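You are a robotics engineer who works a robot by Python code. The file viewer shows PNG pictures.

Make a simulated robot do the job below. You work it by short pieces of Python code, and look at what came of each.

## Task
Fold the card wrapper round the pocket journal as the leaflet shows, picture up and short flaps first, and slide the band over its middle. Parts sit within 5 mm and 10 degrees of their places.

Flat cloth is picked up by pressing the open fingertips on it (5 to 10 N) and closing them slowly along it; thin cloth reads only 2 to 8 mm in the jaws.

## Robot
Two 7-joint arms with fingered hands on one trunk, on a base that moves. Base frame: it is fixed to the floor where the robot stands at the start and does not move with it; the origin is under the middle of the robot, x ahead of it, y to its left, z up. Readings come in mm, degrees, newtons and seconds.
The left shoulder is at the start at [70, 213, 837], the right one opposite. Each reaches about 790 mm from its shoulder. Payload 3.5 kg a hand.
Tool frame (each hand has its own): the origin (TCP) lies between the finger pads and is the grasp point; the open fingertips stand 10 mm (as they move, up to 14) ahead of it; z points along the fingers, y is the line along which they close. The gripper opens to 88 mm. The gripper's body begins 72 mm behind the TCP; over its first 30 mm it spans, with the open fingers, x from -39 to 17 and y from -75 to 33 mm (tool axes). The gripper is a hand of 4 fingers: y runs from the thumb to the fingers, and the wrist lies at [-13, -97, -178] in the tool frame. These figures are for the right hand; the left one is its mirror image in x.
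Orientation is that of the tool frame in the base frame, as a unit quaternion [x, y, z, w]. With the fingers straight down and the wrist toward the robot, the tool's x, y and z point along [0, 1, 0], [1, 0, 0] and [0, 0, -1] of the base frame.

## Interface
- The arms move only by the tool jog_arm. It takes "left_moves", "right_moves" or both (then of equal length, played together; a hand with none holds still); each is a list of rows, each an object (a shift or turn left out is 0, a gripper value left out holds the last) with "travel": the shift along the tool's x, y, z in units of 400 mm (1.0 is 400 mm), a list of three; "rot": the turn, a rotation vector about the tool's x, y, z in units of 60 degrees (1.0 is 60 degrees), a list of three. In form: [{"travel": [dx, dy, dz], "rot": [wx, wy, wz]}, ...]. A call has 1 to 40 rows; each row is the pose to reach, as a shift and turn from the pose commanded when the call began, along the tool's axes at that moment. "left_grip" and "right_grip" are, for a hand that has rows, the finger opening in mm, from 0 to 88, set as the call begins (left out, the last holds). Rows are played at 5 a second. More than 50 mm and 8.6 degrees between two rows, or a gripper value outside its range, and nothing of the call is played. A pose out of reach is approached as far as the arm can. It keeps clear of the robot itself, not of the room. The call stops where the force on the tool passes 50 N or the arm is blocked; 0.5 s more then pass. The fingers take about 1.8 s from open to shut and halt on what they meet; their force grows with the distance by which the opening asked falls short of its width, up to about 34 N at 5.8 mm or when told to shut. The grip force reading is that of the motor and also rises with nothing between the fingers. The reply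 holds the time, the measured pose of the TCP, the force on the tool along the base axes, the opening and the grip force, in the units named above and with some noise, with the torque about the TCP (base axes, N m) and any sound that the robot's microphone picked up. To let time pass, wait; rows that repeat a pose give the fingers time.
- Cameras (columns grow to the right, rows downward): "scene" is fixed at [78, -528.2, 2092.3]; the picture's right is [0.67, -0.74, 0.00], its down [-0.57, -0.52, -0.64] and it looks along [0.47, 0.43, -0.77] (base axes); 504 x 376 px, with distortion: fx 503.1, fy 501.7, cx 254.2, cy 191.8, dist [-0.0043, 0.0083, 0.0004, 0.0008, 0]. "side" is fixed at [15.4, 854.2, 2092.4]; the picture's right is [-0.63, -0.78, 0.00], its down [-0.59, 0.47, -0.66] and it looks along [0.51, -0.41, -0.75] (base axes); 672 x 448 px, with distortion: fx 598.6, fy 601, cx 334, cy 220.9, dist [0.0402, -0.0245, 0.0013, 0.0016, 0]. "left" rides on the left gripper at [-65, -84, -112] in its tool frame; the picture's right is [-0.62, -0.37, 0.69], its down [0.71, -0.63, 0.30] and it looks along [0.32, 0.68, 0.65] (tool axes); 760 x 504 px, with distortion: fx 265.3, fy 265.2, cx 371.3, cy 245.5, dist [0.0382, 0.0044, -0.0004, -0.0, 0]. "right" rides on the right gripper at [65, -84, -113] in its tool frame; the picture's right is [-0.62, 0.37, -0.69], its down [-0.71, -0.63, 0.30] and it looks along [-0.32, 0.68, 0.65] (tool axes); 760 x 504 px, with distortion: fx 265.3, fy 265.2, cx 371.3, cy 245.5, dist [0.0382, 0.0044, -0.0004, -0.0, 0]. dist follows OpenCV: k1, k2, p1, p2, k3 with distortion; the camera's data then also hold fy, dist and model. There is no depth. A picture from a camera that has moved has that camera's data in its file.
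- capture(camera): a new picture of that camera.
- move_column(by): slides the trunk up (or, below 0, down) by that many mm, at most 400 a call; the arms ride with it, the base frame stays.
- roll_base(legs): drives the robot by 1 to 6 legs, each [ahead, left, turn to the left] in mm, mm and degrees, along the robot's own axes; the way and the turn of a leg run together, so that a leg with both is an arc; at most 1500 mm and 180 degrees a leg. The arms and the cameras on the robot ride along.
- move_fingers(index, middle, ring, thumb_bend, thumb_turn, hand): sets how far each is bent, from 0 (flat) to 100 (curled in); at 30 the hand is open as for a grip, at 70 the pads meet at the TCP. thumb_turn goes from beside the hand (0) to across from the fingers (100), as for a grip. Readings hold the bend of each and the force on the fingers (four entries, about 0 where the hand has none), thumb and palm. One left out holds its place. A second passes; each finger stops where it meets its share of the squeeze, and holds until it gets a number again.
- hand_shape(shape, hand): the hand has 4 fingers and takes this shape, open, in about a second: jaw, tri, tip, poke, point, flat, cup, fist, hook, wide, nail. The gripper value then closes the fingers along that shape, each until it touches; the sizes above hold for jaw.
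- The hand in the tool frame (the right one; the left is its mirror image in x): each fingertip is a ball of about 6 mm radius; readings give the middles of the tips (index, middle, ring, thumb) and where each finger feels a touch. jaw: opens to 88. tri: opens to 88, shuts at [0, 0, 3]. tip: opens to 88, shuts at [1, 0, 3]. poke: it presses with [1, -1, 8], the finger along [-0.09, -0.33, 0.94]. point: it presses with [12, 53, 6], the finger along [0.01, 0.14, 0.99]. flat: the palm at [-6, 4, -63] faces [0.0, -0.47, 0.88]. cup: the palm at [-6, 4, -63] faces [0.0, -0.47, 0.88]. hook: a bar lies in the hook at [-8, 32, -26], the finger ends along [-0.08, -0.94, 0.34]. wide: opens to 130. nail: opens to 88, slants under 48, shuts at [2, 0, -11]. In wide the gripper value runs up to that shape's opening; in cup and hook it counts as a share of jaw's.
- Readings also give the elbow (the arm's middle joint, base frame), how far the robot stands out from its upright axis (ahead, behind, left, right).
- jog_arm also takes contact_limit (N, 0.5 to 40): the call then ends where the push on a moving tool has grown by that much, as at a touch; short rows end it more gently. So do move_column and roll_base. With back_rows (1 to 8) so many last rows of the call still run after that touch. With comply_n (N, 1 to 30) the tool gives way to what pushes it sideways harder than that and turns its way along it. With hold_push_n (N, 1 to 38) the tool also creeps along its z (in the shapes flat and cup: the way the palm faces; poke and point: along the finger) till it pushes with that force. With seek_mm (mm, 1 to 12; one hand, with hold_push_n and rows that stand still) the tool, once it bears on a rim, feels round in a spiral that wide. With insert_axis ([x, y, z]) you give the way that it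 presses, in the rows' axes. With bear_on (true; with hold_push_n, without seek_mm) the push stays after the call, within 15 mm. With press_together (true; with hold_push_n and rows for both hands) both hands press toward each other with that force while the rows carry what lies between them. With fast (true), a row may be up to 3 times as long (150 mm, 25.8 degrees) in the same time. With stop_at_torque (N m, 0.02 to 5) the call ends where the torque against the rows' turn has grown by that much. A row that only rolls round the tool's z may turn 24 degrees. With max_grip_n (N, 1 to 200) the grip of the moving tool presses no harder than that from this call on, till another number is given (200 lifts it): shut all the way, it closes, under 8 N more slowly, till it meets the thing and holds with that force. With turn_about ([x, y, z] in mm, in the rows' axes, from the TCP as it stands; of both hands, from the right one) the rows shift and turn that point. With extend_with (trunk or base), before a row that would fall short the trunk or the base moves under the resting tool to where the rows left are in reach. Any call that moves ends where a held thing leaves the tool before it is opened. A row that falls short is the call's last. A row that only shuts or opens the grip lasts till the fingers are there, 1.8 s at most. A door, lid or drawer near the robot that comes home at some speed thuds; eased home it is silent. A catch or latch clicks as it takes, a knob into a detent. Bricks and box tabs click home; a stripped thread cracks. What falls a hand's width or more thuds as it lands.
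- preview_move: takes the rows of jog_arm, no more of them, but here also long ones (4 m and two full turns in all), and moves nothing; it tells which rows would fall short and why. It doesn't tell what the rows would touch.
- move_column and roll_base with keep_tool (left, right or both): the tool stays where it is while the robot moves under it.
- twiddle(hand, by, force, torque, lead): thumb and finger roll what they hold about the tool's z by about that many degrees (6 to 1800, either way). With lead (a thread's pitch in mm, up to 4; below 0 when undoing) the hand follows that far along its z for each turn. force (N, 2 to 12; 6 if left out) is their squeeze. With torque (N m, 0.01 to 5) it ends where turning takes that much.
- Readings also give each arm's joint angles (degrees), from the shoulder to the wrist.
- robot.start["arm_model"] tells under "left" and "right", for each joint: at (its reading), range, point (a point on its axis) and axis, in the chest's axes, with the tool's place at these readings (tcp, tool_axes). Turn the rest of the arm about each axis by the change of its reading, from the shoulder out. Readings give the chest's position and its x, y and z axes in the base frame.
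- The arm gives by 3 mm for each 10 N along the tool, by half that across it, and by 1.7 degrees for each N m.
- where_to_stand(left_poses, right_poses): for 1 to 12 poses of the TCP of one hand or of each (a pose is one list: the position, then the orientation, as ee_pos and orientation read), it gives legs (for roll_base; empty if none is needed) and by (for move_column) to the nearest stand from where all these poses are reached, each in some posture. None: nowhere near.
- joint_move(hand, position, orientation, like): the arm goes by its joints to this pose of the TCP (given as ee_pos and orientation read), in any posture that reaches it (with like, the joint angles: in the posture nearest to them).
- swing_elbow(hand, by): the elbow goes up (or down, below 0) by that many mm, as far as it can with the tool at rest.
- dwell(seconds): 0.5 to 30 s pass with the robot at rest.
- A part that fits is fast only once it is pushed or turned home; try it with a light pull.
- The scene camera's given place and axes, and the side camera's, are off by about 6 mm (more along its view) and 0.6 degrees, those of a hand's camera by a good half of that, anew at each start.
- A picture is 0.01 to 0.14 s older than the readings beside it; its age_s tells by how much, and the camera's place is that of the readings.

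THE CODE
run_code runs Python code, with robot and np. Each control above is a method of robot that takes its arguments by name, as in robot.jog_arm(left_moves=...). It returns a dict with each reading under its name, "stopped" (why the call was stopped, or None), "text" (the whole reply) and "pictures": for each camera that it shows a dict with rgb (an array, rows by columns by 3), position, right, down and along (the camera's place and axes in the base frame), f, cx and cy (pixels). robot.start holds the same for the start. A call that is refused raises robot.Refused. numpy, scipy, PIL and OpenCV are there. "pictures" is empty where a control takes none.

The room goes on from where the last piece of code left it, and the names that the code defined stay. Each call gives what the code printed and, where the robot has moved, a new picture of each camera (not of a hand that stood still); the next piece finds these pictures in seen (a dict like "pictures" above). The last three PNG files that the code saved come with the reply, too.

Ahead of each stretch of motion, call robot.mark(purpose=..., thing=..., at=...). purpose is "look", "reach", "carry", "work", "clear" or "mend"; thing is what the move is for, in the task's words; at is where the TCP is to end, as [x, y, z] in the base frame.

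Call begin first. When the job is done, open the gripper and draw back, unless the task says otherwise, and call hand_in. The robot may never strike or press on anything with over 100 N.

Request:
begin()

```text
The code runs in /workdir/runs/start0.
clock: 0.0
left_ee_pos: [524.3, 160.7, 1096.5]
left_orientation: [0.707, 0.707, -0.001, 0.0]
left_contact_force: [-0.1, -0.5, 1.0]
left_moment: [-0.03, 0.01, 0.0]
left_width: 87.7
left_grasp_force: 0.1
left_shape: jaw
left_bend: [30.0, 30.0, 30.0, 30.0, 97.0]
left_finger forces: [0.1, 0.0, 0.0, 0.0, 0.0, 0.0]
left_fingertips: [[-5.5, 49.5, 1.9], [9.0, 50.4, 3.2], [22.8, 50.4, 0.7], [-0.1, -49.4, 0.8]]
left_joint angles: [160.5, -5.6, 7.5, 38.6, 31.2, -83.8, -22.2]
left_elbow: [195.2, 179.0, 1105.7]
right_ee_pos: [507.6, -218.4, 1056.0]
right_orientation: [0.707, 0.707, -0.002, -0.001]
right_contact_force: [-0.2, -0.9, 0.2]
right_moment: [-0.03, 0.0, 0.0]
right_width: 87.7
right_grasp_force: 0.1
right_shape: jaw
right_bend: [30.0, 30.0, 30.0, 30.0, 97.0]
right_finger forces: [0.0, 0.0, 0.0, 0.0, 0.0, 0.0]
right_fingertips: [[5.3, 49.4, 2.5], [-9.0, 50.1, 2.7], [-22.9, 50.0, -0.7], [0.1, -50.2, 1.4]]
right_joint angles: [168.8, -2.4, -19.6, 60.5, -45.1, -67.0, 31.0]
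right_elbow: [155.5, -211.9, 1122.3]
trunk travel left (down, up): [-400.0, 440.0]
robot x, y, heading: [-1.7, -0.2, 0.2]
stands out: [588.0, 265.0, 271.0, 319.0]
chest position: [1.5, -0.7, 836.9]
chest axes: [[1.0, 0.0, -0.0026], [0.0, 1.0, 0.0003], [0.0026, -0.0003, 1.0]]
at 0 s; pictures: scene, right, left, side
```

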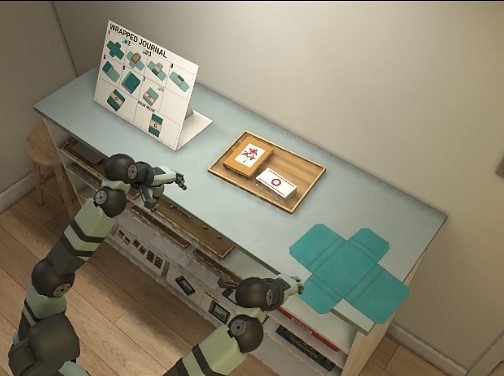

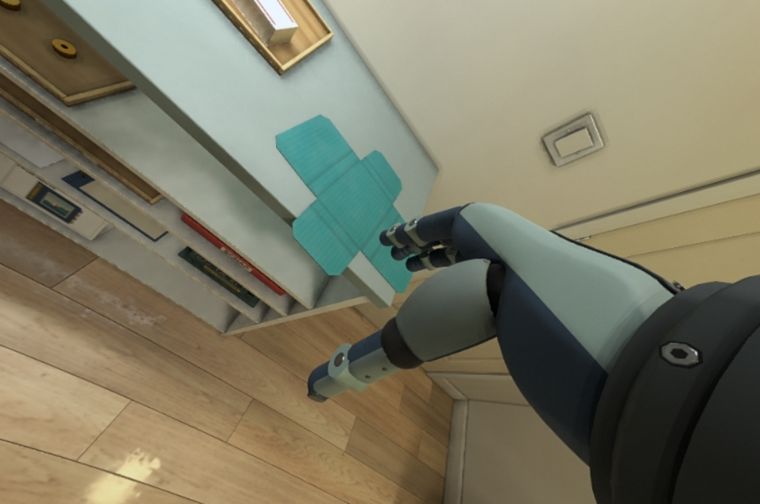

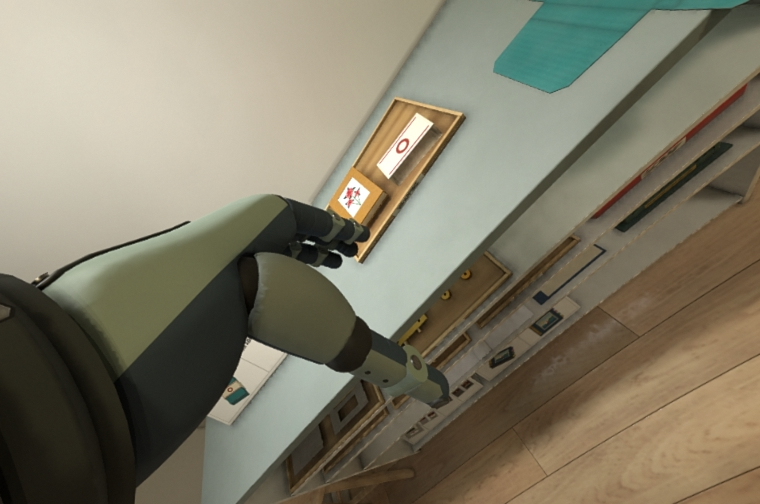

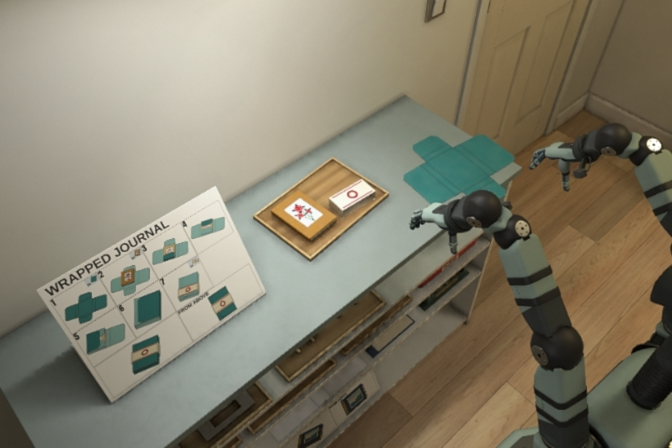

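```python
from PIL import Image
import cv2, os
print(robot.start.keys())
P=robot.start['pictures']
for k,v in P.items():
    print(k,{a:(b if a!='rgb' else b.shape) for a,b in v.items()})
print(robot.start['arm_model'])
def crop(img,box,s,name):
    im=Image.fromarray(img).crop(box)
    im=im.resize((int(im.width*s),int(im.height*s)),Image.LANCZOS); im.save(name)
crop(P['side']['rgb'],(30,175,280,410),5,'a.png')
crop(P['scene']['rgb'],(85,10,225,160),7,'b.png')
crop(P['scene']['rgb'],(195,115,440,345),5,'c.png')
```

```text
dict_keys(['stopped', 'text', 'clock', 'left_ee_pos', 'left_orientation', 'left_contact_force', 'left_moment', 'left_width', 'left_grasp_force', 'left_shape', 'left_bend', 'left_finger forces', 'left_fingertips', 'left_joint angles', 'left_elbow', 'right_ee_pos', 'right_orientation', 'right_contact_force', 'right_moment', 'right_width', 'right_grasp_force', 'right_shape', 'right_bend', 'right_finger forces', 'right_fingertips', 'right_joint angles', 'right_elbow', 'trunk travel left (down, up)', 'robot x, y, heading', 'stands out', 'chest position', 'chest axes', 'pictures', 'arm_model'])
scene {'position': array([  78. , -528.2, 2092.3]), 'right': array([ 0.6706, -0.7418,  0.    ]), 'down': array([-0.5725, -0.5176, -0.6358]), 'along': array([ 0.4717,  0.4264, -0.7718]), 'f': 503.1, 'cx': 254.2, 'cy': 191.8, 'fy': 501.7, 'dist': array([-0.0043,  0.0083,  0.0004,  0.0008,  0.    ]), 'model': 'radial', 'age_s': 0.088, 'rgb': (376, 504, 3)}
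right {'position': array([ 425.6, -152.7, 1169.3]), 'right': array([ 0.3682, -0.6205,  0.6923]), 'down': array([-0.6303, -0.714 , -0.3048]), 'along': array([ 0.6835, -0.3241, -0.654 ]), 'f': 265.3, 'cx': 371.3, 'cy': 245.5, 'fy': 265.2, 'dist': array([ 0.0382,  0.0044, -0.0004, -0.    ,  0.    ]), 'model': 'radial', 'age_s': 0.036, 'rgb': (504, 760, 3)}
left {'position': array([ 440.3,   95.3, 1210.9]), 'right': array([-0.3695, -0.6183, -0.6936]), 'down': array([-0.6298,  0.7155, -0.3023]), 'along': array([ 0.6832,  0.3251, -0.6538]), 'f': 265.3, 'cx': 371.3, 'cy': 245.5, 'fy': 265.2, 'dist': array([ 0.0382,  0.0044, -0.0004, -0.    ,  0.    ]), 'model': 'radial', 'age_s': 0.05, 'rgb': (504, 760, 3)}
side {'position': array([  15.4,  854.2, 2092.4]), 'right': array([-0.6278, -0.7784,  0.    ]), 'down': array([-0.5859,  0.4726, -0.6583]), 'along': array([ 0.5124, -0.4133, -0.7528]), 'f': 598.6, 'cx': 334.0, 'cy': 220.9, 'fy': 601.0, 'dist': array([ 0.0402, -0.0245,  0.0013,  0.0016,  0.    ]), 'model': 'radial', 'age_s': 0.107, 'rgb': (448, 672, 3)}
{'left': {'at': [160.46, -5.63, 7.53, 38.56, 31.15, -83.79, -22.18], 'range': [[-66.0, 170.0], [-23.0, 147.0], [-147.0, 147.0], [2.0, 144.0], [-84.0, 84.0], [-115.0, 115.0], [-172.0, 172.0]], 'point': [[67.8, 145.6, 0.3], [67.8, 213.1, 0.3], [97.1, 204.5, 83.4], [192.2, 180.5, 267.4], [363.0, 146.7, 407.6], [420.7, 173.8, 441.6], [454.0, 173.8, 397.9]], 'axis': [[0.0, -1.0, 0.0003], [-0.9433, 0.0001, 0.332], [-0.3304, 0.0979, -0.9388], [0.1559, 0.9866, 0.048], [-0.5219, 0.041, 0.852], [0.3004, -0.926, 0.2286], [-0.6052, 0.0001, 0.7961]], 'slides': [False, False, False, False, False, False, False], 'tcp': [518.3, 161.2, 264.2], 'tool_axes': [[0.0, 1.0, -0.0001], [1.0, 0.0, 0.0043], [0.0043, -0.0002, -1.0]]}, 'right': {'at': [168.78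, -2.4, -19.64, 60.47, -45.08, -66.97, 31.04], 'range': [[-66.0, 170.0], [-23.0, 147.0], [-147.0, 147.0], [2.0, 144.0], [-84.0, 84.0], [-115.0, 115.0], [-172.0, 172.0]], 'point': [[67.8, -145.2, 0.4], [67.8, -212.6, 0.4], [84.8, -208.9, 87.2], [151.2, -209.9, 284.9], [342.5, -264.3, 386.9], [405.0, -229.9, 398.8], [438.3, -230.0, 355.0]], 'axis': [[0.0, -1.0, 0.0003], [0.9814, -0.0001, -0.192], [0.1918, 0.0421, 0.9805], [0.3223, 0.941, -0.1034], [0.29, -0.2021, -0.9355], [0.4105, -0.8567, 0.3123], [0.6051, -0.0004, -0.7962]], 'slides': [False, False, False, False, False, False, False], 'tcp': [502.6, -217.4, 221.4], 'tool_axes': [[0.0001, 1.0, -0.0004], [1.0, -0.0001, 0.0041], [0.0041, -0.0004, -1.0]]}}
at 0 s; pictures: a.png, b.png, c.png
```

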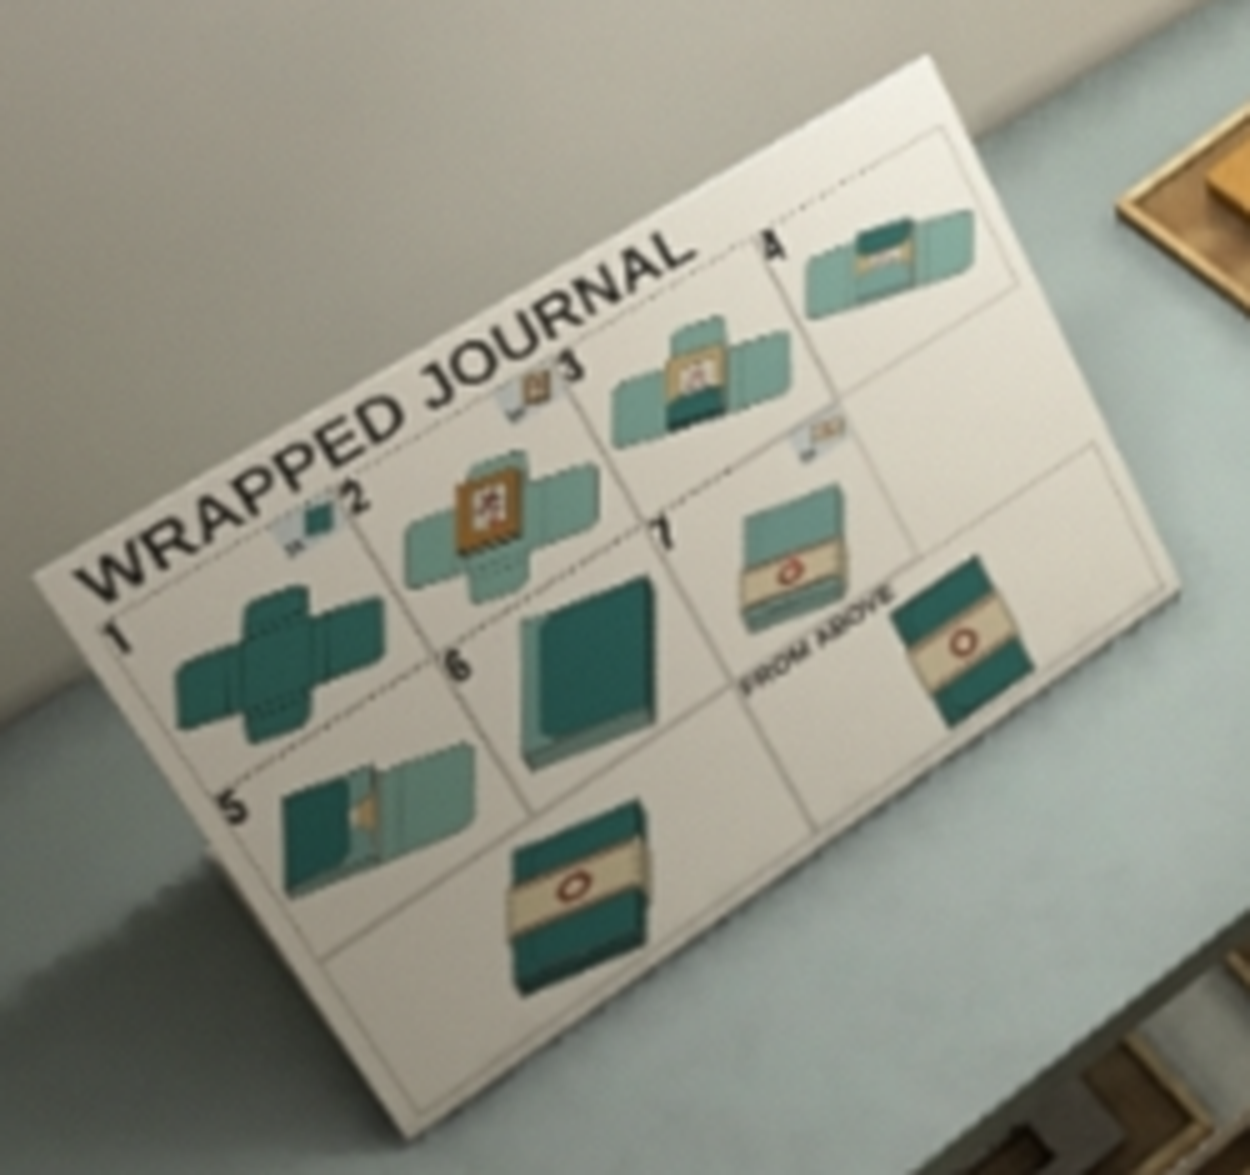

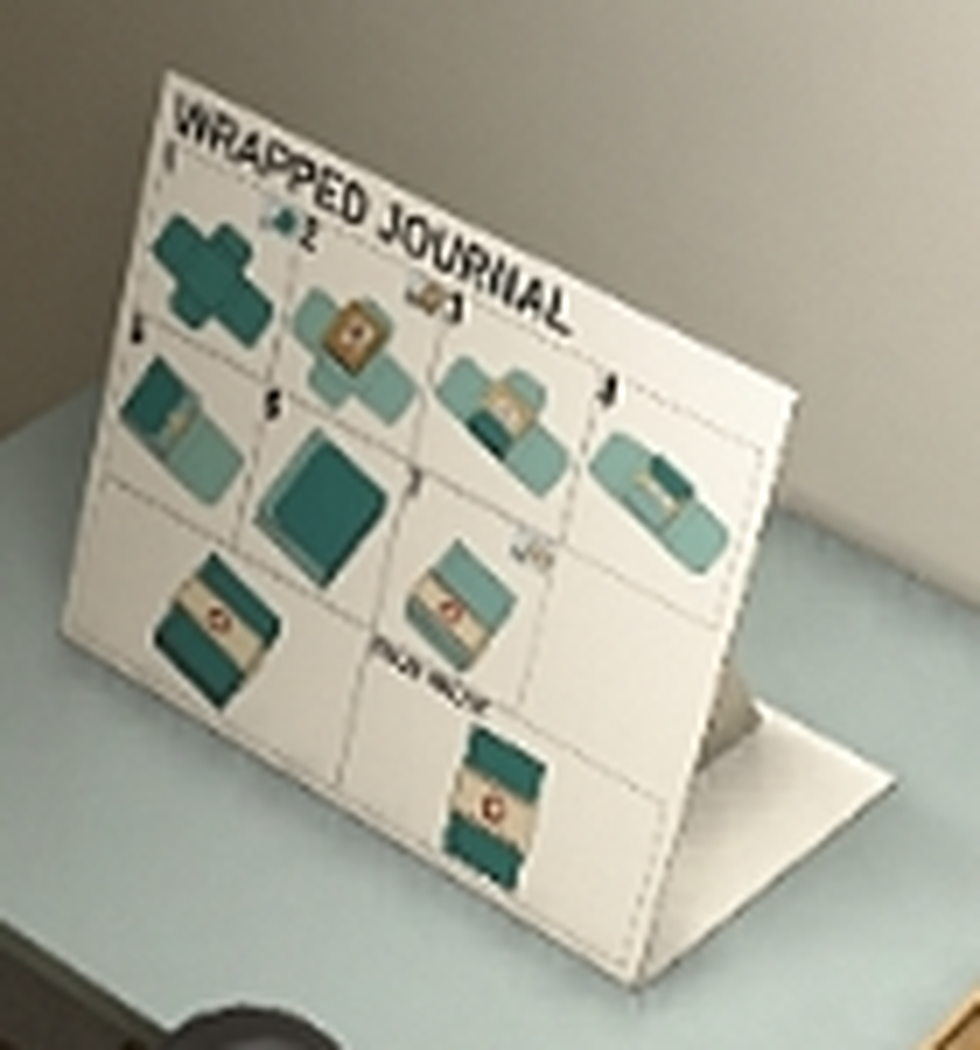

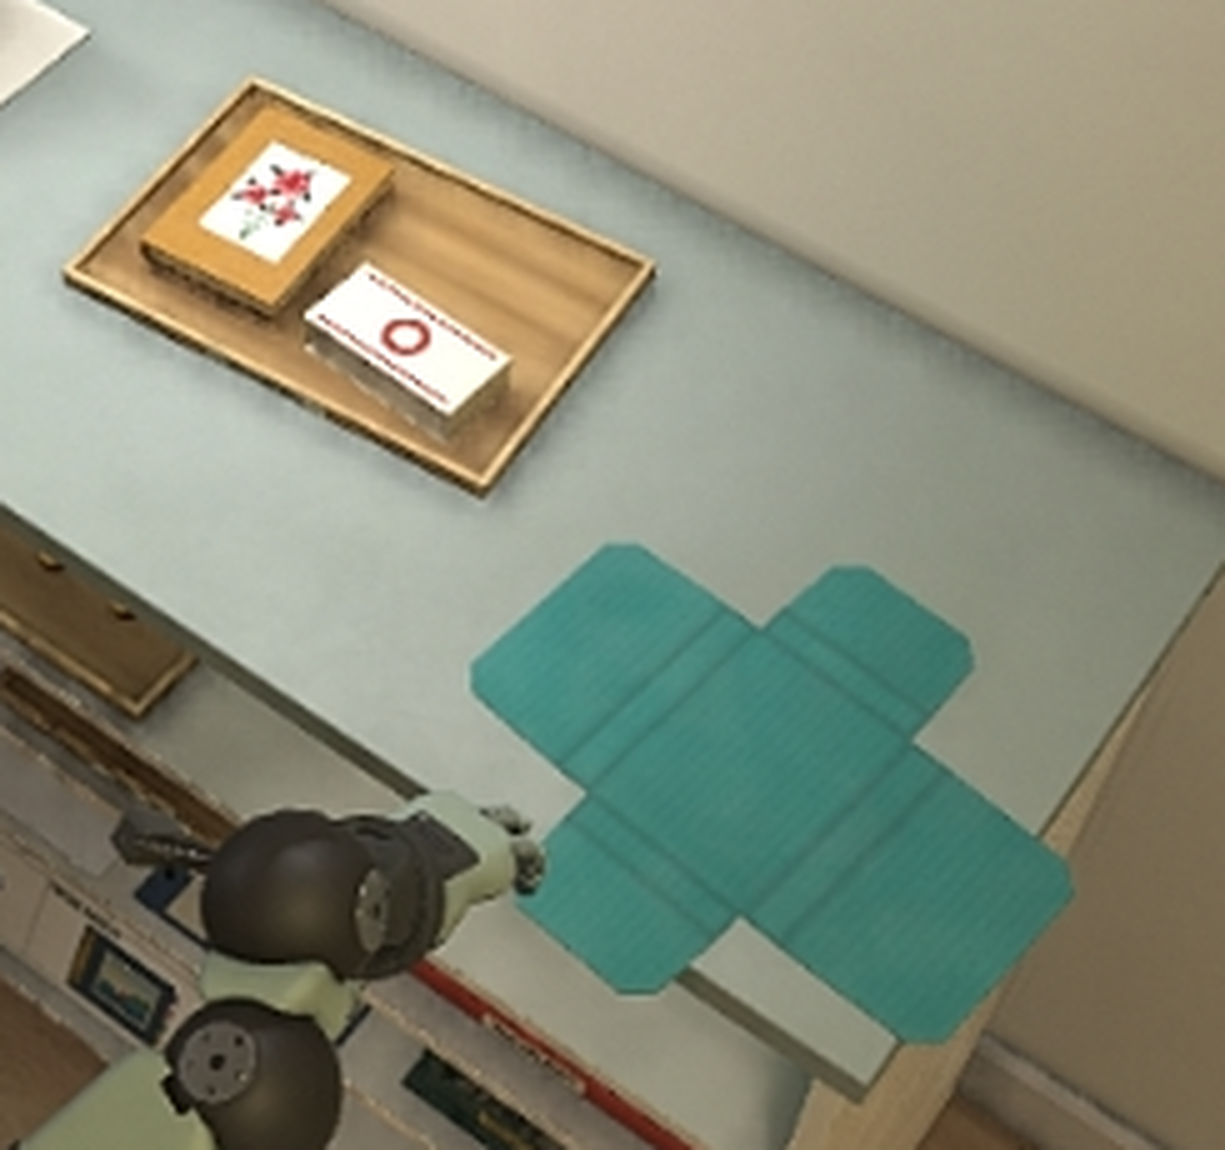

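```python
from scipy.spatial.transform import Rotation as Rot
from scipy.optimize import least_squares
np.set_printoptions(precision=1,suppress=True,linewidth=160)
def camR(c):
    R=np.array([c['right'],c['down'],c['along']],float)
    u,s,vt=np.linalg.svd(R); return u@vt
def K(c): return np.array([[c['f'],0,c['cx']],[0,c.get('fy',c['f']),c['cy']],[0,0,1.]])
def proj(c,X):
    X=np.atleast_2d(np.array(X,float)); R=camR(c)
    Y=(X-c['position'])@R.T
    uv,_=cv2.projectPoints(Y,np.zeros(3),np.zeros(3),K(c),np.array(c['dist'],float))
    return uv[:,0]
def ray(c,uv):
    p=cv2.undistortPoints(np.array(uv,float).reshape(-1,1,2),K(c),np.array(c['dist'],float))[:,0]
    d=np.c_[p,np.ones(len(p))]@camR(c); return d/np.linalg.norm(d,axis=1,keepdims=True)
def onz(c,uv,z):
    d=ray(c,uv); t=(z-c['position'][2])/d[:,2]; return c['position']+d*t[:,None]
def tri(obs):
    A=np.zeros((3,3));b=np.zeros(3)
    for c,uv in obs:
        d=ray(c,uv)[0];M=np.eye(3)-np.outer(d,d);A+=M;b+=M@c['position']
    X=np.linalg.solve(A,b)
    return X,[proj(c,X)[0]-np.array(uv) for c,uv in obs]
from PIL import ImageDraw
def crop(img,box,s,name,grid=10,pts=None):
    im=Image.fromarray(img).crop(box)
    im=im.resize((int(im.width*s),int(im.height*s)),Image.BICUBIC)
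    d=ImageDraw.Draw(im)
    if grid:
        for x in range((box[0]//grid+1)*grid,box[2],grid):
            X=(x+.5-box[0])*s; d.line([X,0,X,8],fill='yellow'); d.text((X+2,8),str(x),fill='yellow')
        for y in range((box[1]//grid+1)*grid,box[3],grid):
            Y=(y+.5-box[1])*s; d.line([0,Y,8,Y],fill='yellow'); d.text((10,Y-5),str(y),fill='yellow')
    if pts is not None:
        for u,v in pts:
            X=(u+.5-box[0])*s;Y=(v+.5-box[1])*s; d.ellipse([X-3,Y-3,X+3,Y+3],outline='red')
    im.save(name)
crop(P['side']['rgb'],(245,85,535,270),5,'a.png')
crop(P['right']['rgb'],(200,0,450,320),4,'b.png')
crop(P['left']['rgb'],(300,0,760,280),3,'c.png',20)
```

```text
at 0 s; pictures: a.png, b.png, c.png
```

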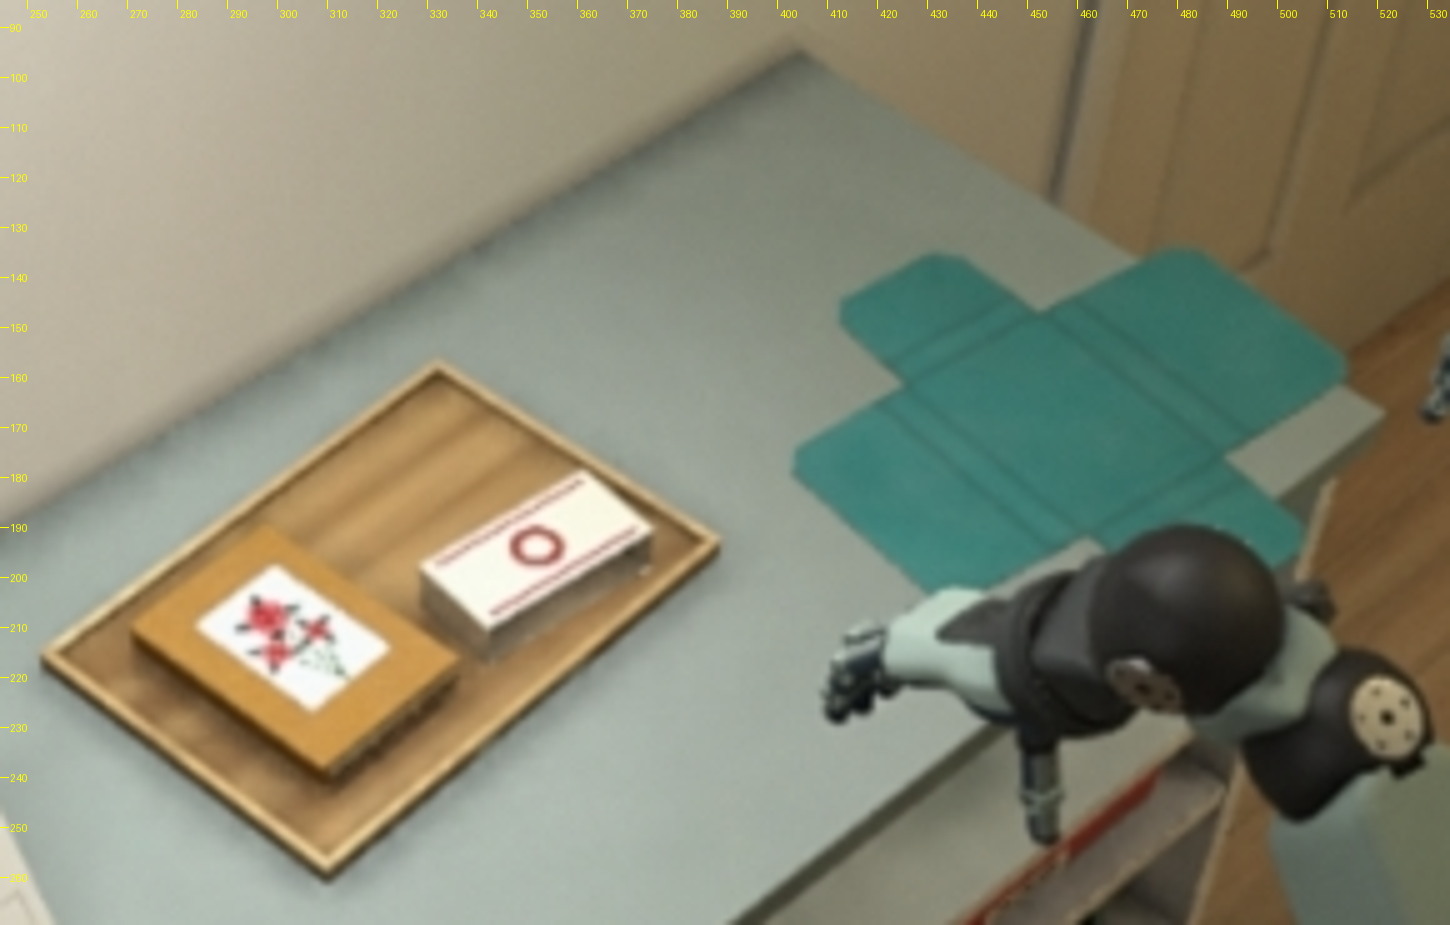

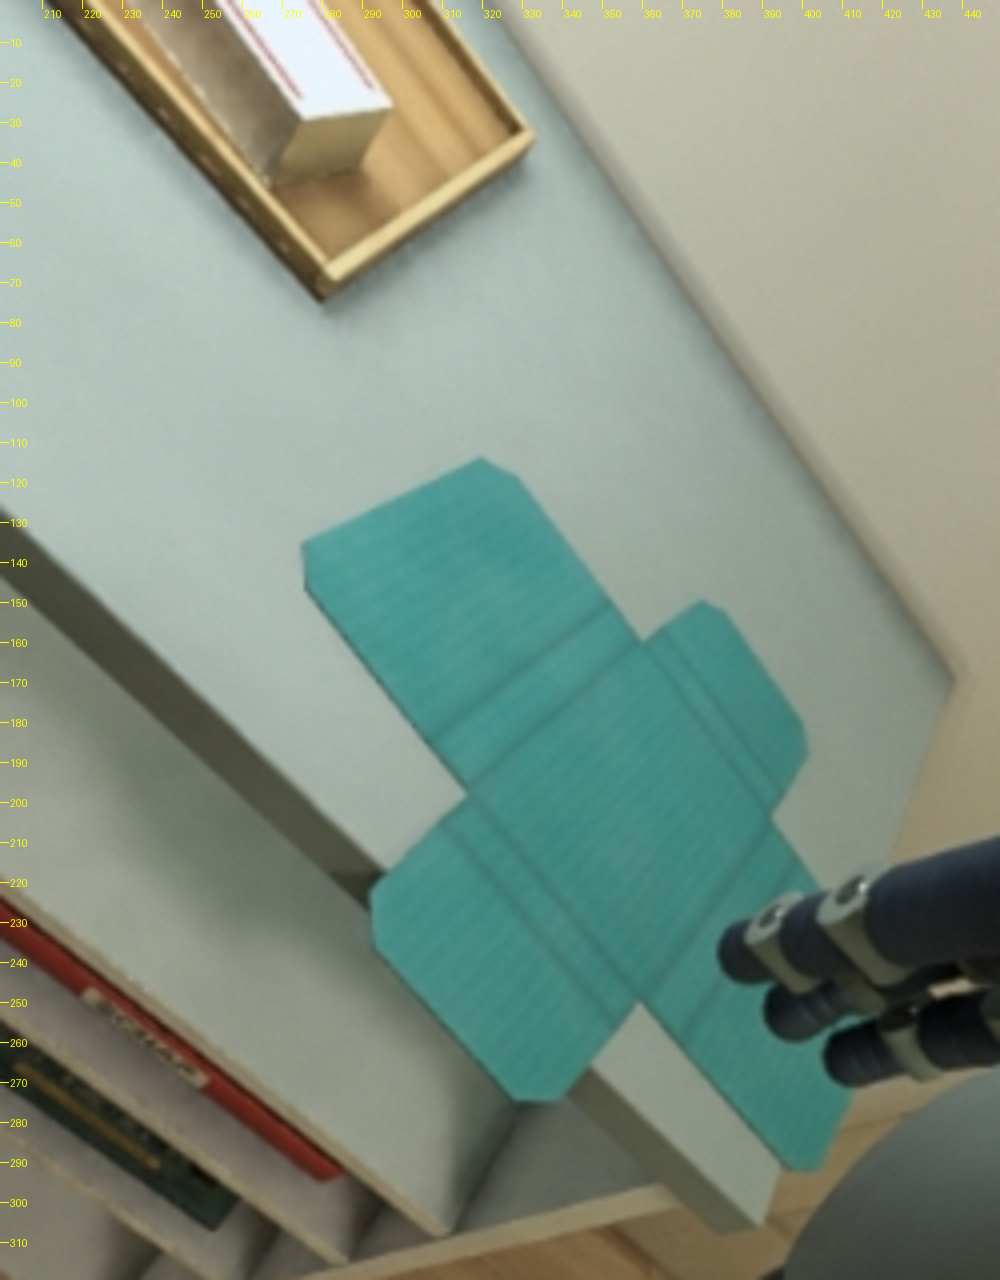

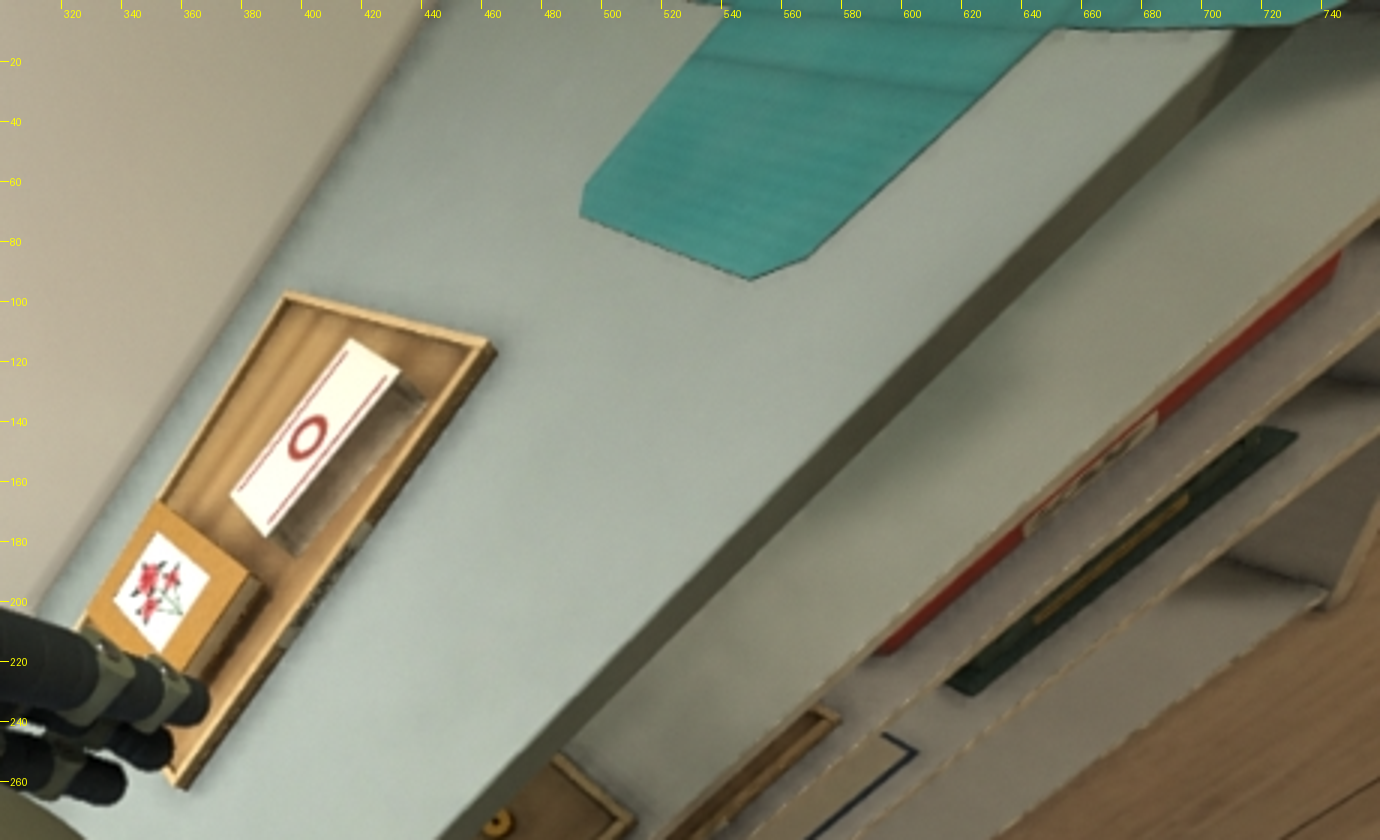

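```python
def cv(x,y,box,s): return (box[0]+x/s-.5, box[1]+y/s-.5)
S=lambda x,y:cv(x,y,(195,115),5)
D=lambda x,y:cv(x,y,(245,85),5)
Rr=lambda x,y:cv(x,y,(200,0),4)
L=lambda x,y:cv(x,y,(300,0),3)
obs={
'w_NL':dict(scene=S(587,793),side=D(1088,536),right=Rr(469,794),left=L(1056,28)),
'w_NR':dict(scene=S(740,915),side=D(1223,457),right=Rr(640,1001)),
'w_FL':dict(scene=S(761,630),side=D(903,384),right=Rr(644,643)),
'w_FR':dict(scene=S(912,741),side=D(1039,313),right=Rr(770,817)),
'wl_tipF':dict(scene=S(609,544),side=D(793,474),right=Rr(481,456),left=L(580,216)),
'wl_tipN':dict(scene=S(472,664),right=Rr(303,544),left=L(750,279)),
'tab_NR':dict(scene=S(866,1085),side=D(1386,411),right=Rr(762,1222)),
'tab_FR':dict(side=D(800,50),right=Rr(955,678)),
'tray_NR':dict(scene=S(485,487),side=D(722,541),right=Rr(333,280),left=L(490,341)),
'tray_FR':dict(scene=S(657,262),side=D(437,359),right=Rr(535,138),left=L(285,291)),
'tray_NL':dict(scene=S(63,273),side=D(328,872),left=L(178,786)),
'tray_FL':dict(scene=S(251,77),side=D(40,656)),
'j_NR':dict(scene=S(272,303),side=D(460,660),left=L(250,574)),
'j_FR':dict(scene=S(396,163),side=D(266,524),left=L(161,503)),
'j_NL':dict(scene=S(141,240),side=D(326,771)),
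'j_FL':dict(scene=S(268,102),side=D(130,625)),
'b_NR':dict(scene=S(449,415),side=D(655,526),right=Rr(303,119),left=L(401,371)),
'b_FR':dict(scene=S(513,358),side=D(585,469),right=Rr(392,104),left=L(350,338)),
'b_NL':dict(scene=S(304,316),side=D(489,627),left=L(266,537)),
'b_FL':dict(scene=S(365,263),side=D(420,567),left=L(230,494)),
}
T={}
for k,o in obs.items():
    X,e=tri([(P[c],uv) for c,uv in o.items()]); T[k]=X
    print(k,X,[np.round(x,1).tolist() for x in e])
```

```text
w_NL [ 708.  -174.3  873.2] [[0.3, 2.3], [1.2, -2.4], [-4.7, -1.4], [-8.3, 3.0]]
w_NR [ 704.7 -278.7  873.2] [[-0.2, 1.6], [0.1, -2.3], [-3.2, -1.6]]
w_FL [ 865.8 -181.1  870.3] [[0.7, 1.5], [0.4, -2.2], [-3.6, -2.2]]
w_FR [ 857.7 -286.6  872.7] [[-0.2, 1.6], [0.1, -2.2], [-2.3, -1.3]]
wl_tipF [851.6 -80.1 871. ] [[0.5, 2.5], [0.8, -2.6], [-3.4, -1.1], [-4.5, 2.4]]
wl_tipN [728.9 -76.1 878. ] [[0.7, 2.3], [-3.0, -3.1], [-2.9, -2.2]]
tab_NR [ 671.  -380.4  872.9] [[-0.6, 0.8], [-0.3, -2.1], [-2.6, 0.4]]
tab_FR [1135.  -352.9  872.9] [[0.9, -1.7], [-2.3, -0.2]]
tray_NR [830.3  -4.2 881.3] [[1.2, 2.5], [0.8, -2.5], [-4.2, -1.9], [-4.2, 2.5]]
tray_FR [1045.6   27.8  882.9] [[1.4, 2.4], [0.9, -2.2], [-2.4, -1.6], [-3.0, 2.6]]
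tray_NL [786.4 312.2 876.3] [[1.3, 2.0], [-0.3, -1.7], [-2.6, 3.4]]
tray_FL [996.5 349.2 883.2] [[-0.6, 1.0], [-0.8, -1.3]]
j_NR [840.3 179.9 900. ] [[0.8, 2.5], [0.1, -2.0], [-3.4, 3.3]]
j_FR [986.  200.7 898.8] [[1.2, 2.9], [0.1, -1.5], [-3.8, 2.6]]
j_NL [823.9 285.9 900.9] [[-0.7, 1.2], [-0.9, -1.4]]
j_FL [968.5 308.  904.9] [[-0.8, 1.3], [-1.0, -1.6]]
b_NR [844.4  35.7 905.4] [[1.6, 2.2], [0.7, -1.9], [-4.2, -2.8], [-3.5, 2.2]]
b_FR [904.   35.7 905.6] [[1.2, 2.4], [0.6, -2.4], [-3.2, -2.0], [-3.2, 2.6]]
b_NL [844.  155.8 905.2] [[0.9, 2.0], [0.4, -1.7], [-3.2, 3.4]]
b_FL [902.6 155.9 905.5] [[1.0, 2.2], [0.6, -2.2], [-3.1, 4.0]]
at 0 s; pictures: none, as the robot has not moved
```

```python
cams=['scene','side','right','left']
def adj(c,p):
    R=camR(c); R2=Rot.from_rotvec(np.radians(p[3:])).as_matrix()@R
    c2=dict(c); c2['position']=np.array(c['position'])+p[:3]@R
    c2['right'],c2['down'],c2['along']=R2; return c2
keys=list(obs)
grp={k:('w' if k[0]=='w' or k.startswith('tab') else k.split('_')[0]) for k in keys}
gn=['w','tray','j','b']
def unpack(x):
    cp={c:x[6*i:6*i+6] for i,c in enumerate(cams)}
    z=dict(zip(gn,x[24:28])); pts={k:np.r_[x[28+2*i:30+2*i],z[grp[k]]] for i,k in enumerate(keys)}
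    return cp,pts
def res(x):
    cp,pts=unpack(x); r=[]
    C={c:adj(P[c],cp[c]) for c in cams}
    for k in keys:
        for c,uv in obs[k].items(): r+=list((proj(C[c],pts[k])[0]-uv)/0.5)
    for c in cams:
        s=1 if c in('scene','side') else .6
        r+=list(cp[c]/(s*np.array([4,4,7,.45,.45,.45])))
    return np.array(r)
x0=np.r_[np.zeros(24),[872,881,900,905],np.concatenate([T[k][:2] for k in keys])]
s=least_squares(res,x0,loss='soft_l1')
CP,pts=unpack(s.x)
print(np.round(res(s.x)[:-24].std()*.5,2)); 
for c in cams: print(c,np.round(CP[c],2).tolist())
for k in keys: print(k,pts[k])
cov=np.linalg.inv(s.jac.T@s.jac); print(np.sqrt(np.diag(cov))[24:32])
def ortho(c,z,xr,yr,s=3,name=None,grid=20):
    xs=np.arange(xr[1],xr[0],-1/s); ys=np.arange(yr[1],yr[0],-1/s)
    X,Y=np.meshgrid(xs,ys,indexing='ij')
    W=np.c_[X.ravel(),Y.ravel(),np.full(X.size,z)]
    Yc=(W-c['position'])@camR(c).T
    xn=Yc[:,0]/Yc[:,2];yn=Yc[:,1]/Yc[:,2];r2=xn*xn+yn*yn;k1,k2,p1,p2,k3=c['dist']
    f=1+k1*r2+k2*r2*r2
    u=c['f']*(xn*f+2*p1*xn*yn+p2*(r2+2*xn*xn))+c['cx'];v=c['fy']*(yn*f+p1*(r2+2*yn*yn)+2*p2*xn*yn)+c['cy']
    u[Yc[:,2]<1]=-9
    im=cv2.remap(np.ascontiguousarray(c['rgb']),u.reshape(X.shape).astype('f4'),v.reshape(X.shape).astype('f4'),cv2.INTER_CUBIC)
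    im=Image.fromarray(im); d=ImageDraw.Draw(im,'RGBA')
    if grid:
        for x in range((int(xr[0])//grid+1)*grid,int(xr[1]),grid):
            r=(xr[1]-x)*s; d.line([0,r,im.width,r],fill=(255,255,0,55)); d.text((2,r-10),str(x),fill='yellow')
        for y in range((int(yr[0])//grid+1)*grid,int(yr[1]),grid):
            r=(yr[1]-y)*s; d.line([r,0,r,im.height],fill=(255,255,0,55)); d.text((r+2,2),str(y),fill='yellow')
    if name: im.save(name)
    return im
def cam(name,src=None):
    c=(src or seen)[name]; return adj(c,CP[name])
zt=pts['w_NL'][2]
ortho(cam('scene',P),zt,(600,980),(-440,-40),3,'a.png')
ortho(cam('right',P),zt,(600,980),(-440,-40),3,'b.png')
ortho(cam('side',P),zt,(600,980),(-440,-40),3,'c.png')
```

```text
0.25
scene [0.99, 0.82, -3.19, 0.31, -0.27, -0.15]
side [0.67, -1.18, 2.02, -0.19, -0.01, -0.06]
right [-1.46, 0.69, -3.31, 0.43, 0.35, -0.09]
left [-1.11, -0.65, 3.28, 0.34, 0.14, 0.23]
w_NL [ 714.1 -180.   863.8]
w_NR [ 709.  -287.2  863.8]
w_FL [ 869.9 -188.4  863.8]
w_FR [ 863.7 -295.2  863.8]
wl_tipF [857.9 -83.4 863.8]
wl_tipN [737.5 -77.2 863.8]
tab_NR [ 674.9 -390.2  863.8]
tab_FR [1147.1 -363.1  863.8]
tray_NR [834.7  -6.7 875.9]
tray_FR [1052.7   25.2  875.9]
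tray_NL [787.7 307.5 875.9]
tray_FL [1004.   340.7  875.9]
j_NR [845.2 176.2 895.2]
j_FR [990.1 197.1 895.2]
j_NL [829.2 277.5 895.2]
j_FL [976.9 299.2 895.2]
b_NR [848.1  33.5 900.9]
b_FR [908.2  33.6 900.9]
b_NL [848.8 152.2 900.9]
b_FL [908.1 152.1 900.9]
[4.3 4.2 4.2 4.  4.  3.  4.1 3.3]
at 0 s; pictures: a.png, b.png, c.png
```

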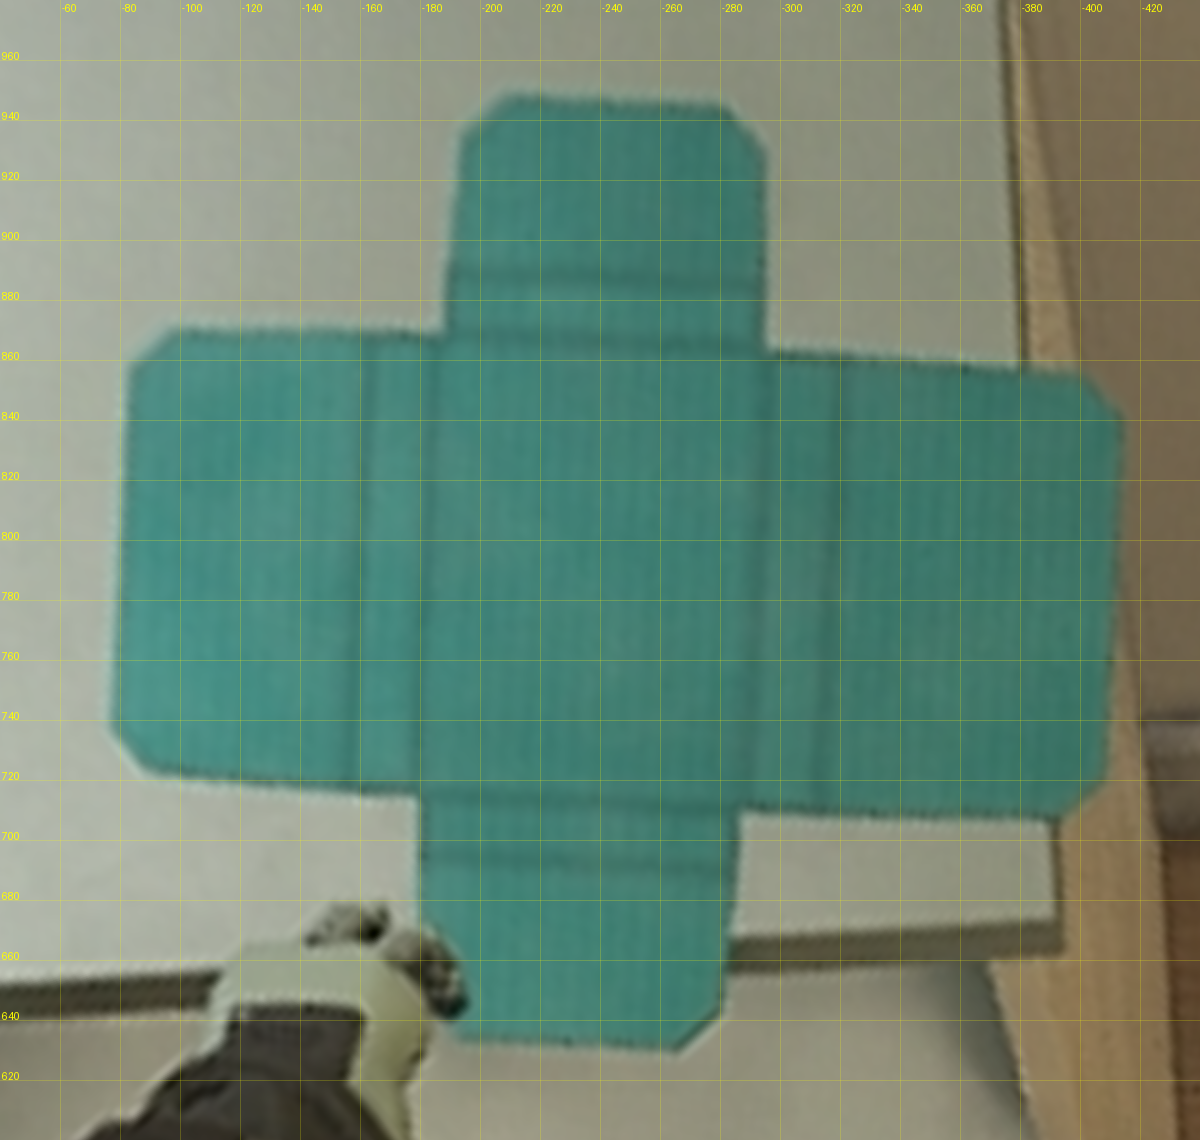

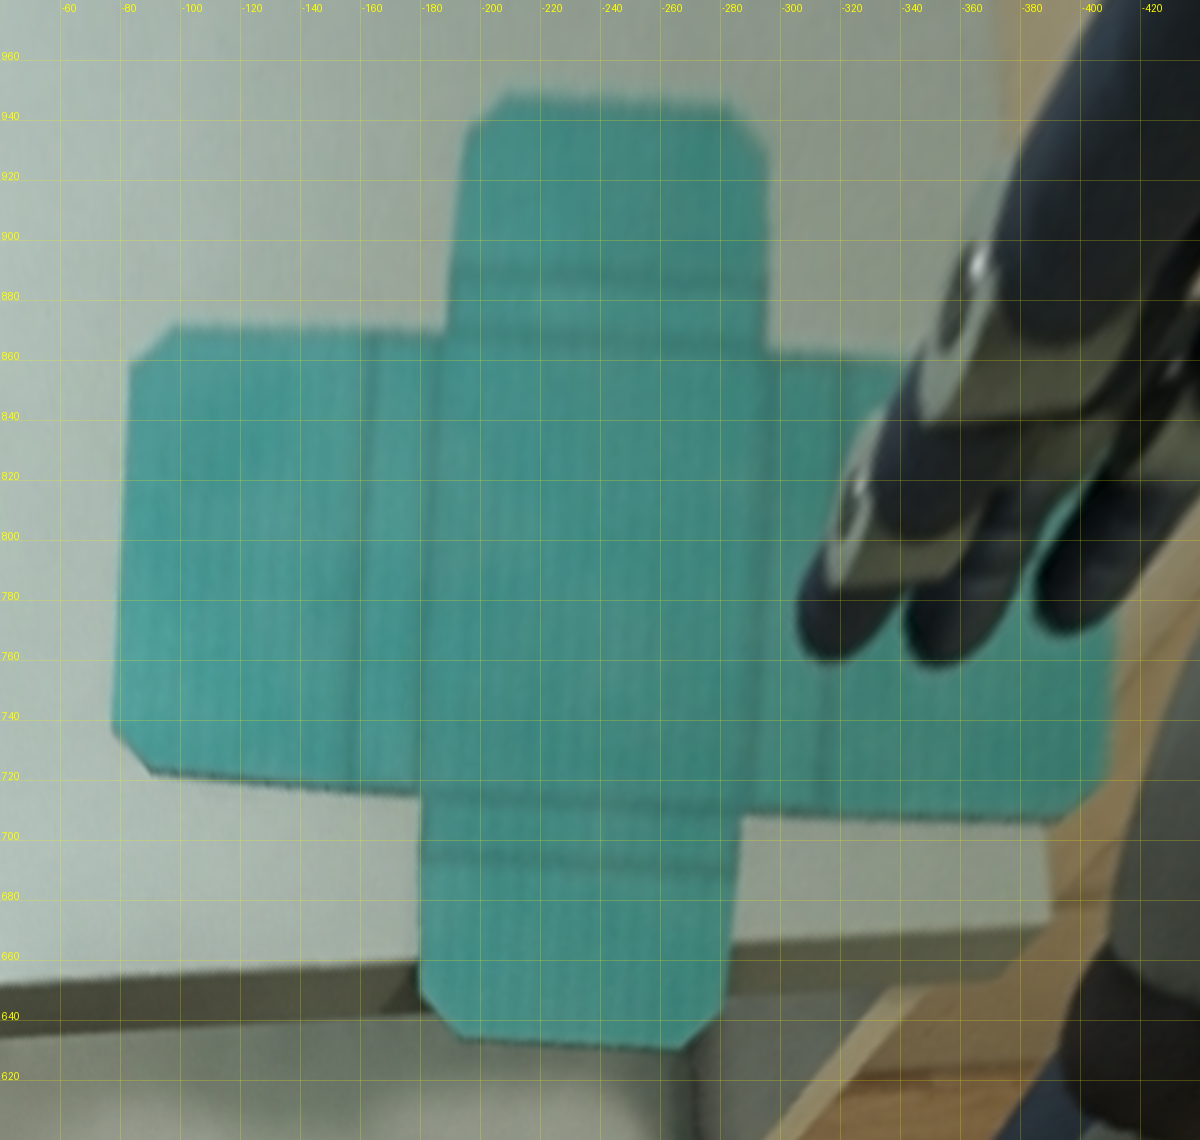

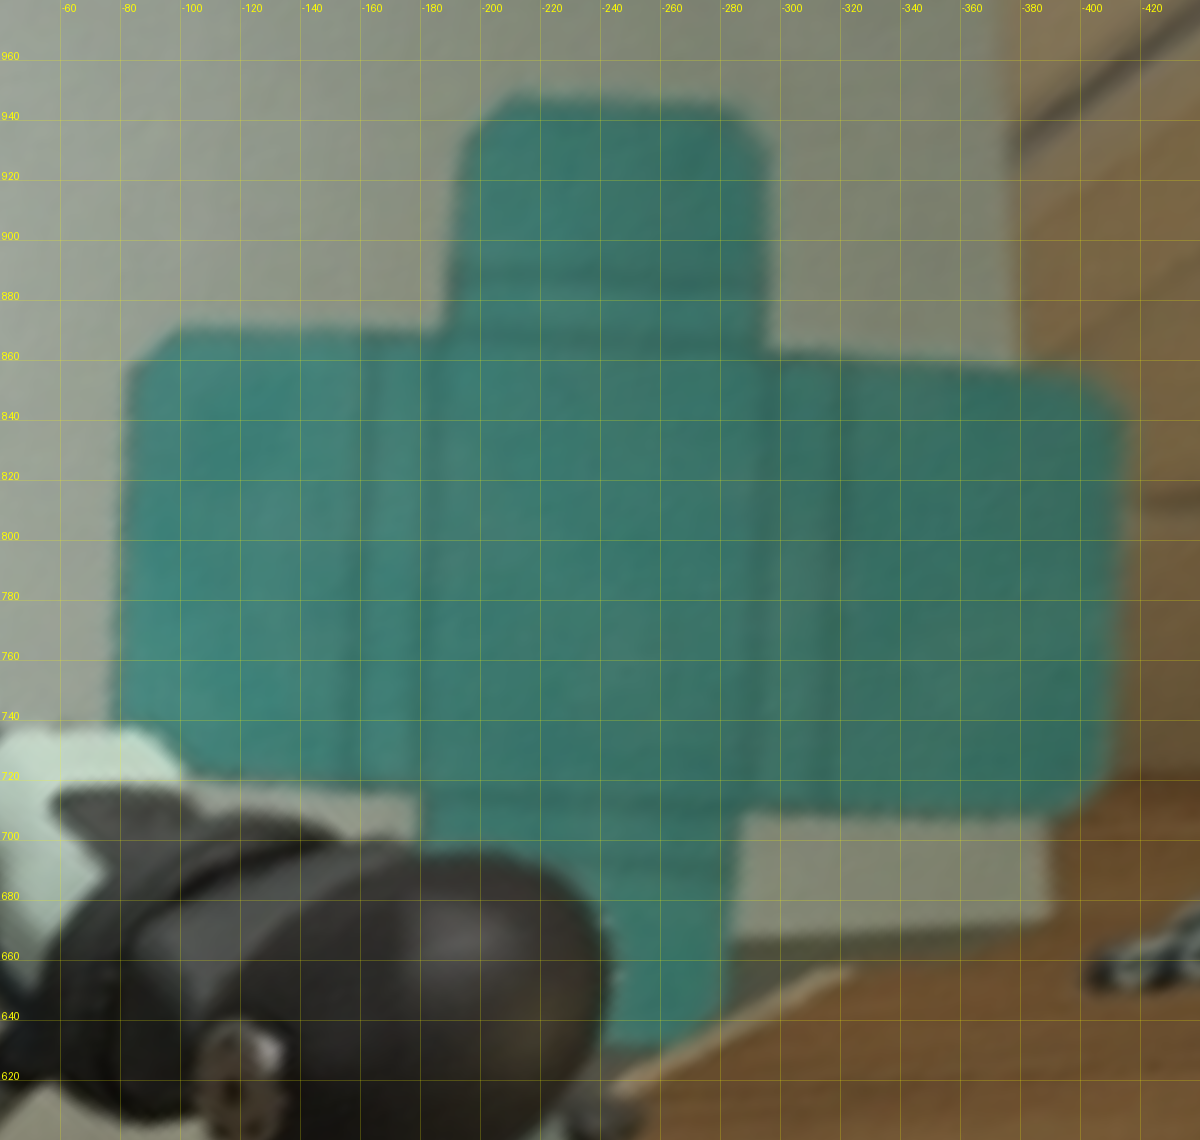

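```python
def avg(cn,n=8):
    ims=[]
    for i in range(n):
        r=robot.capture(camera=cn); c=r['pictures'][cn] if 'pictures' in r else r
        ims.append(c['rgb'].astype(float))
    c=dict(c); c['rgb']=np.mean(ims,0).round().astype('u1'); return c
A={k:avg(k) for k in cams}
src=np.float32([cv(33,574,(30,175),5),cv(927,53,(30,175),5),cv(1181,595,(30,175),5),cv(408,1139,(30,175),5)])
H=cv2.getPerspectiveTransform(src,np.float32([[0,0],[1400,0],[1400,1150],[0,1150]]))
Image.fromarray(cv2.warpPerspective(A['side']['rgb'],H,(1400,1150),flags=cv2.INTER_LANCZOS4)).save('a.png')
a=ortho(cam('scene',A),895,(780,1060),(-20,350),2.5);b=ortho(cam('side',A),895,(780,1060),(-20,350),2.5)
im=Image.new('RGB',(a.width,a.height*2));im.paste(a,(0,0));im.paste(b,(0,a.height));im.save('b.png')
crop(A['left']['rgb'],(320,85,480,270),6,'c.png')
```

```text
at 0 s; pictures: a.png, b.png, c.png
```

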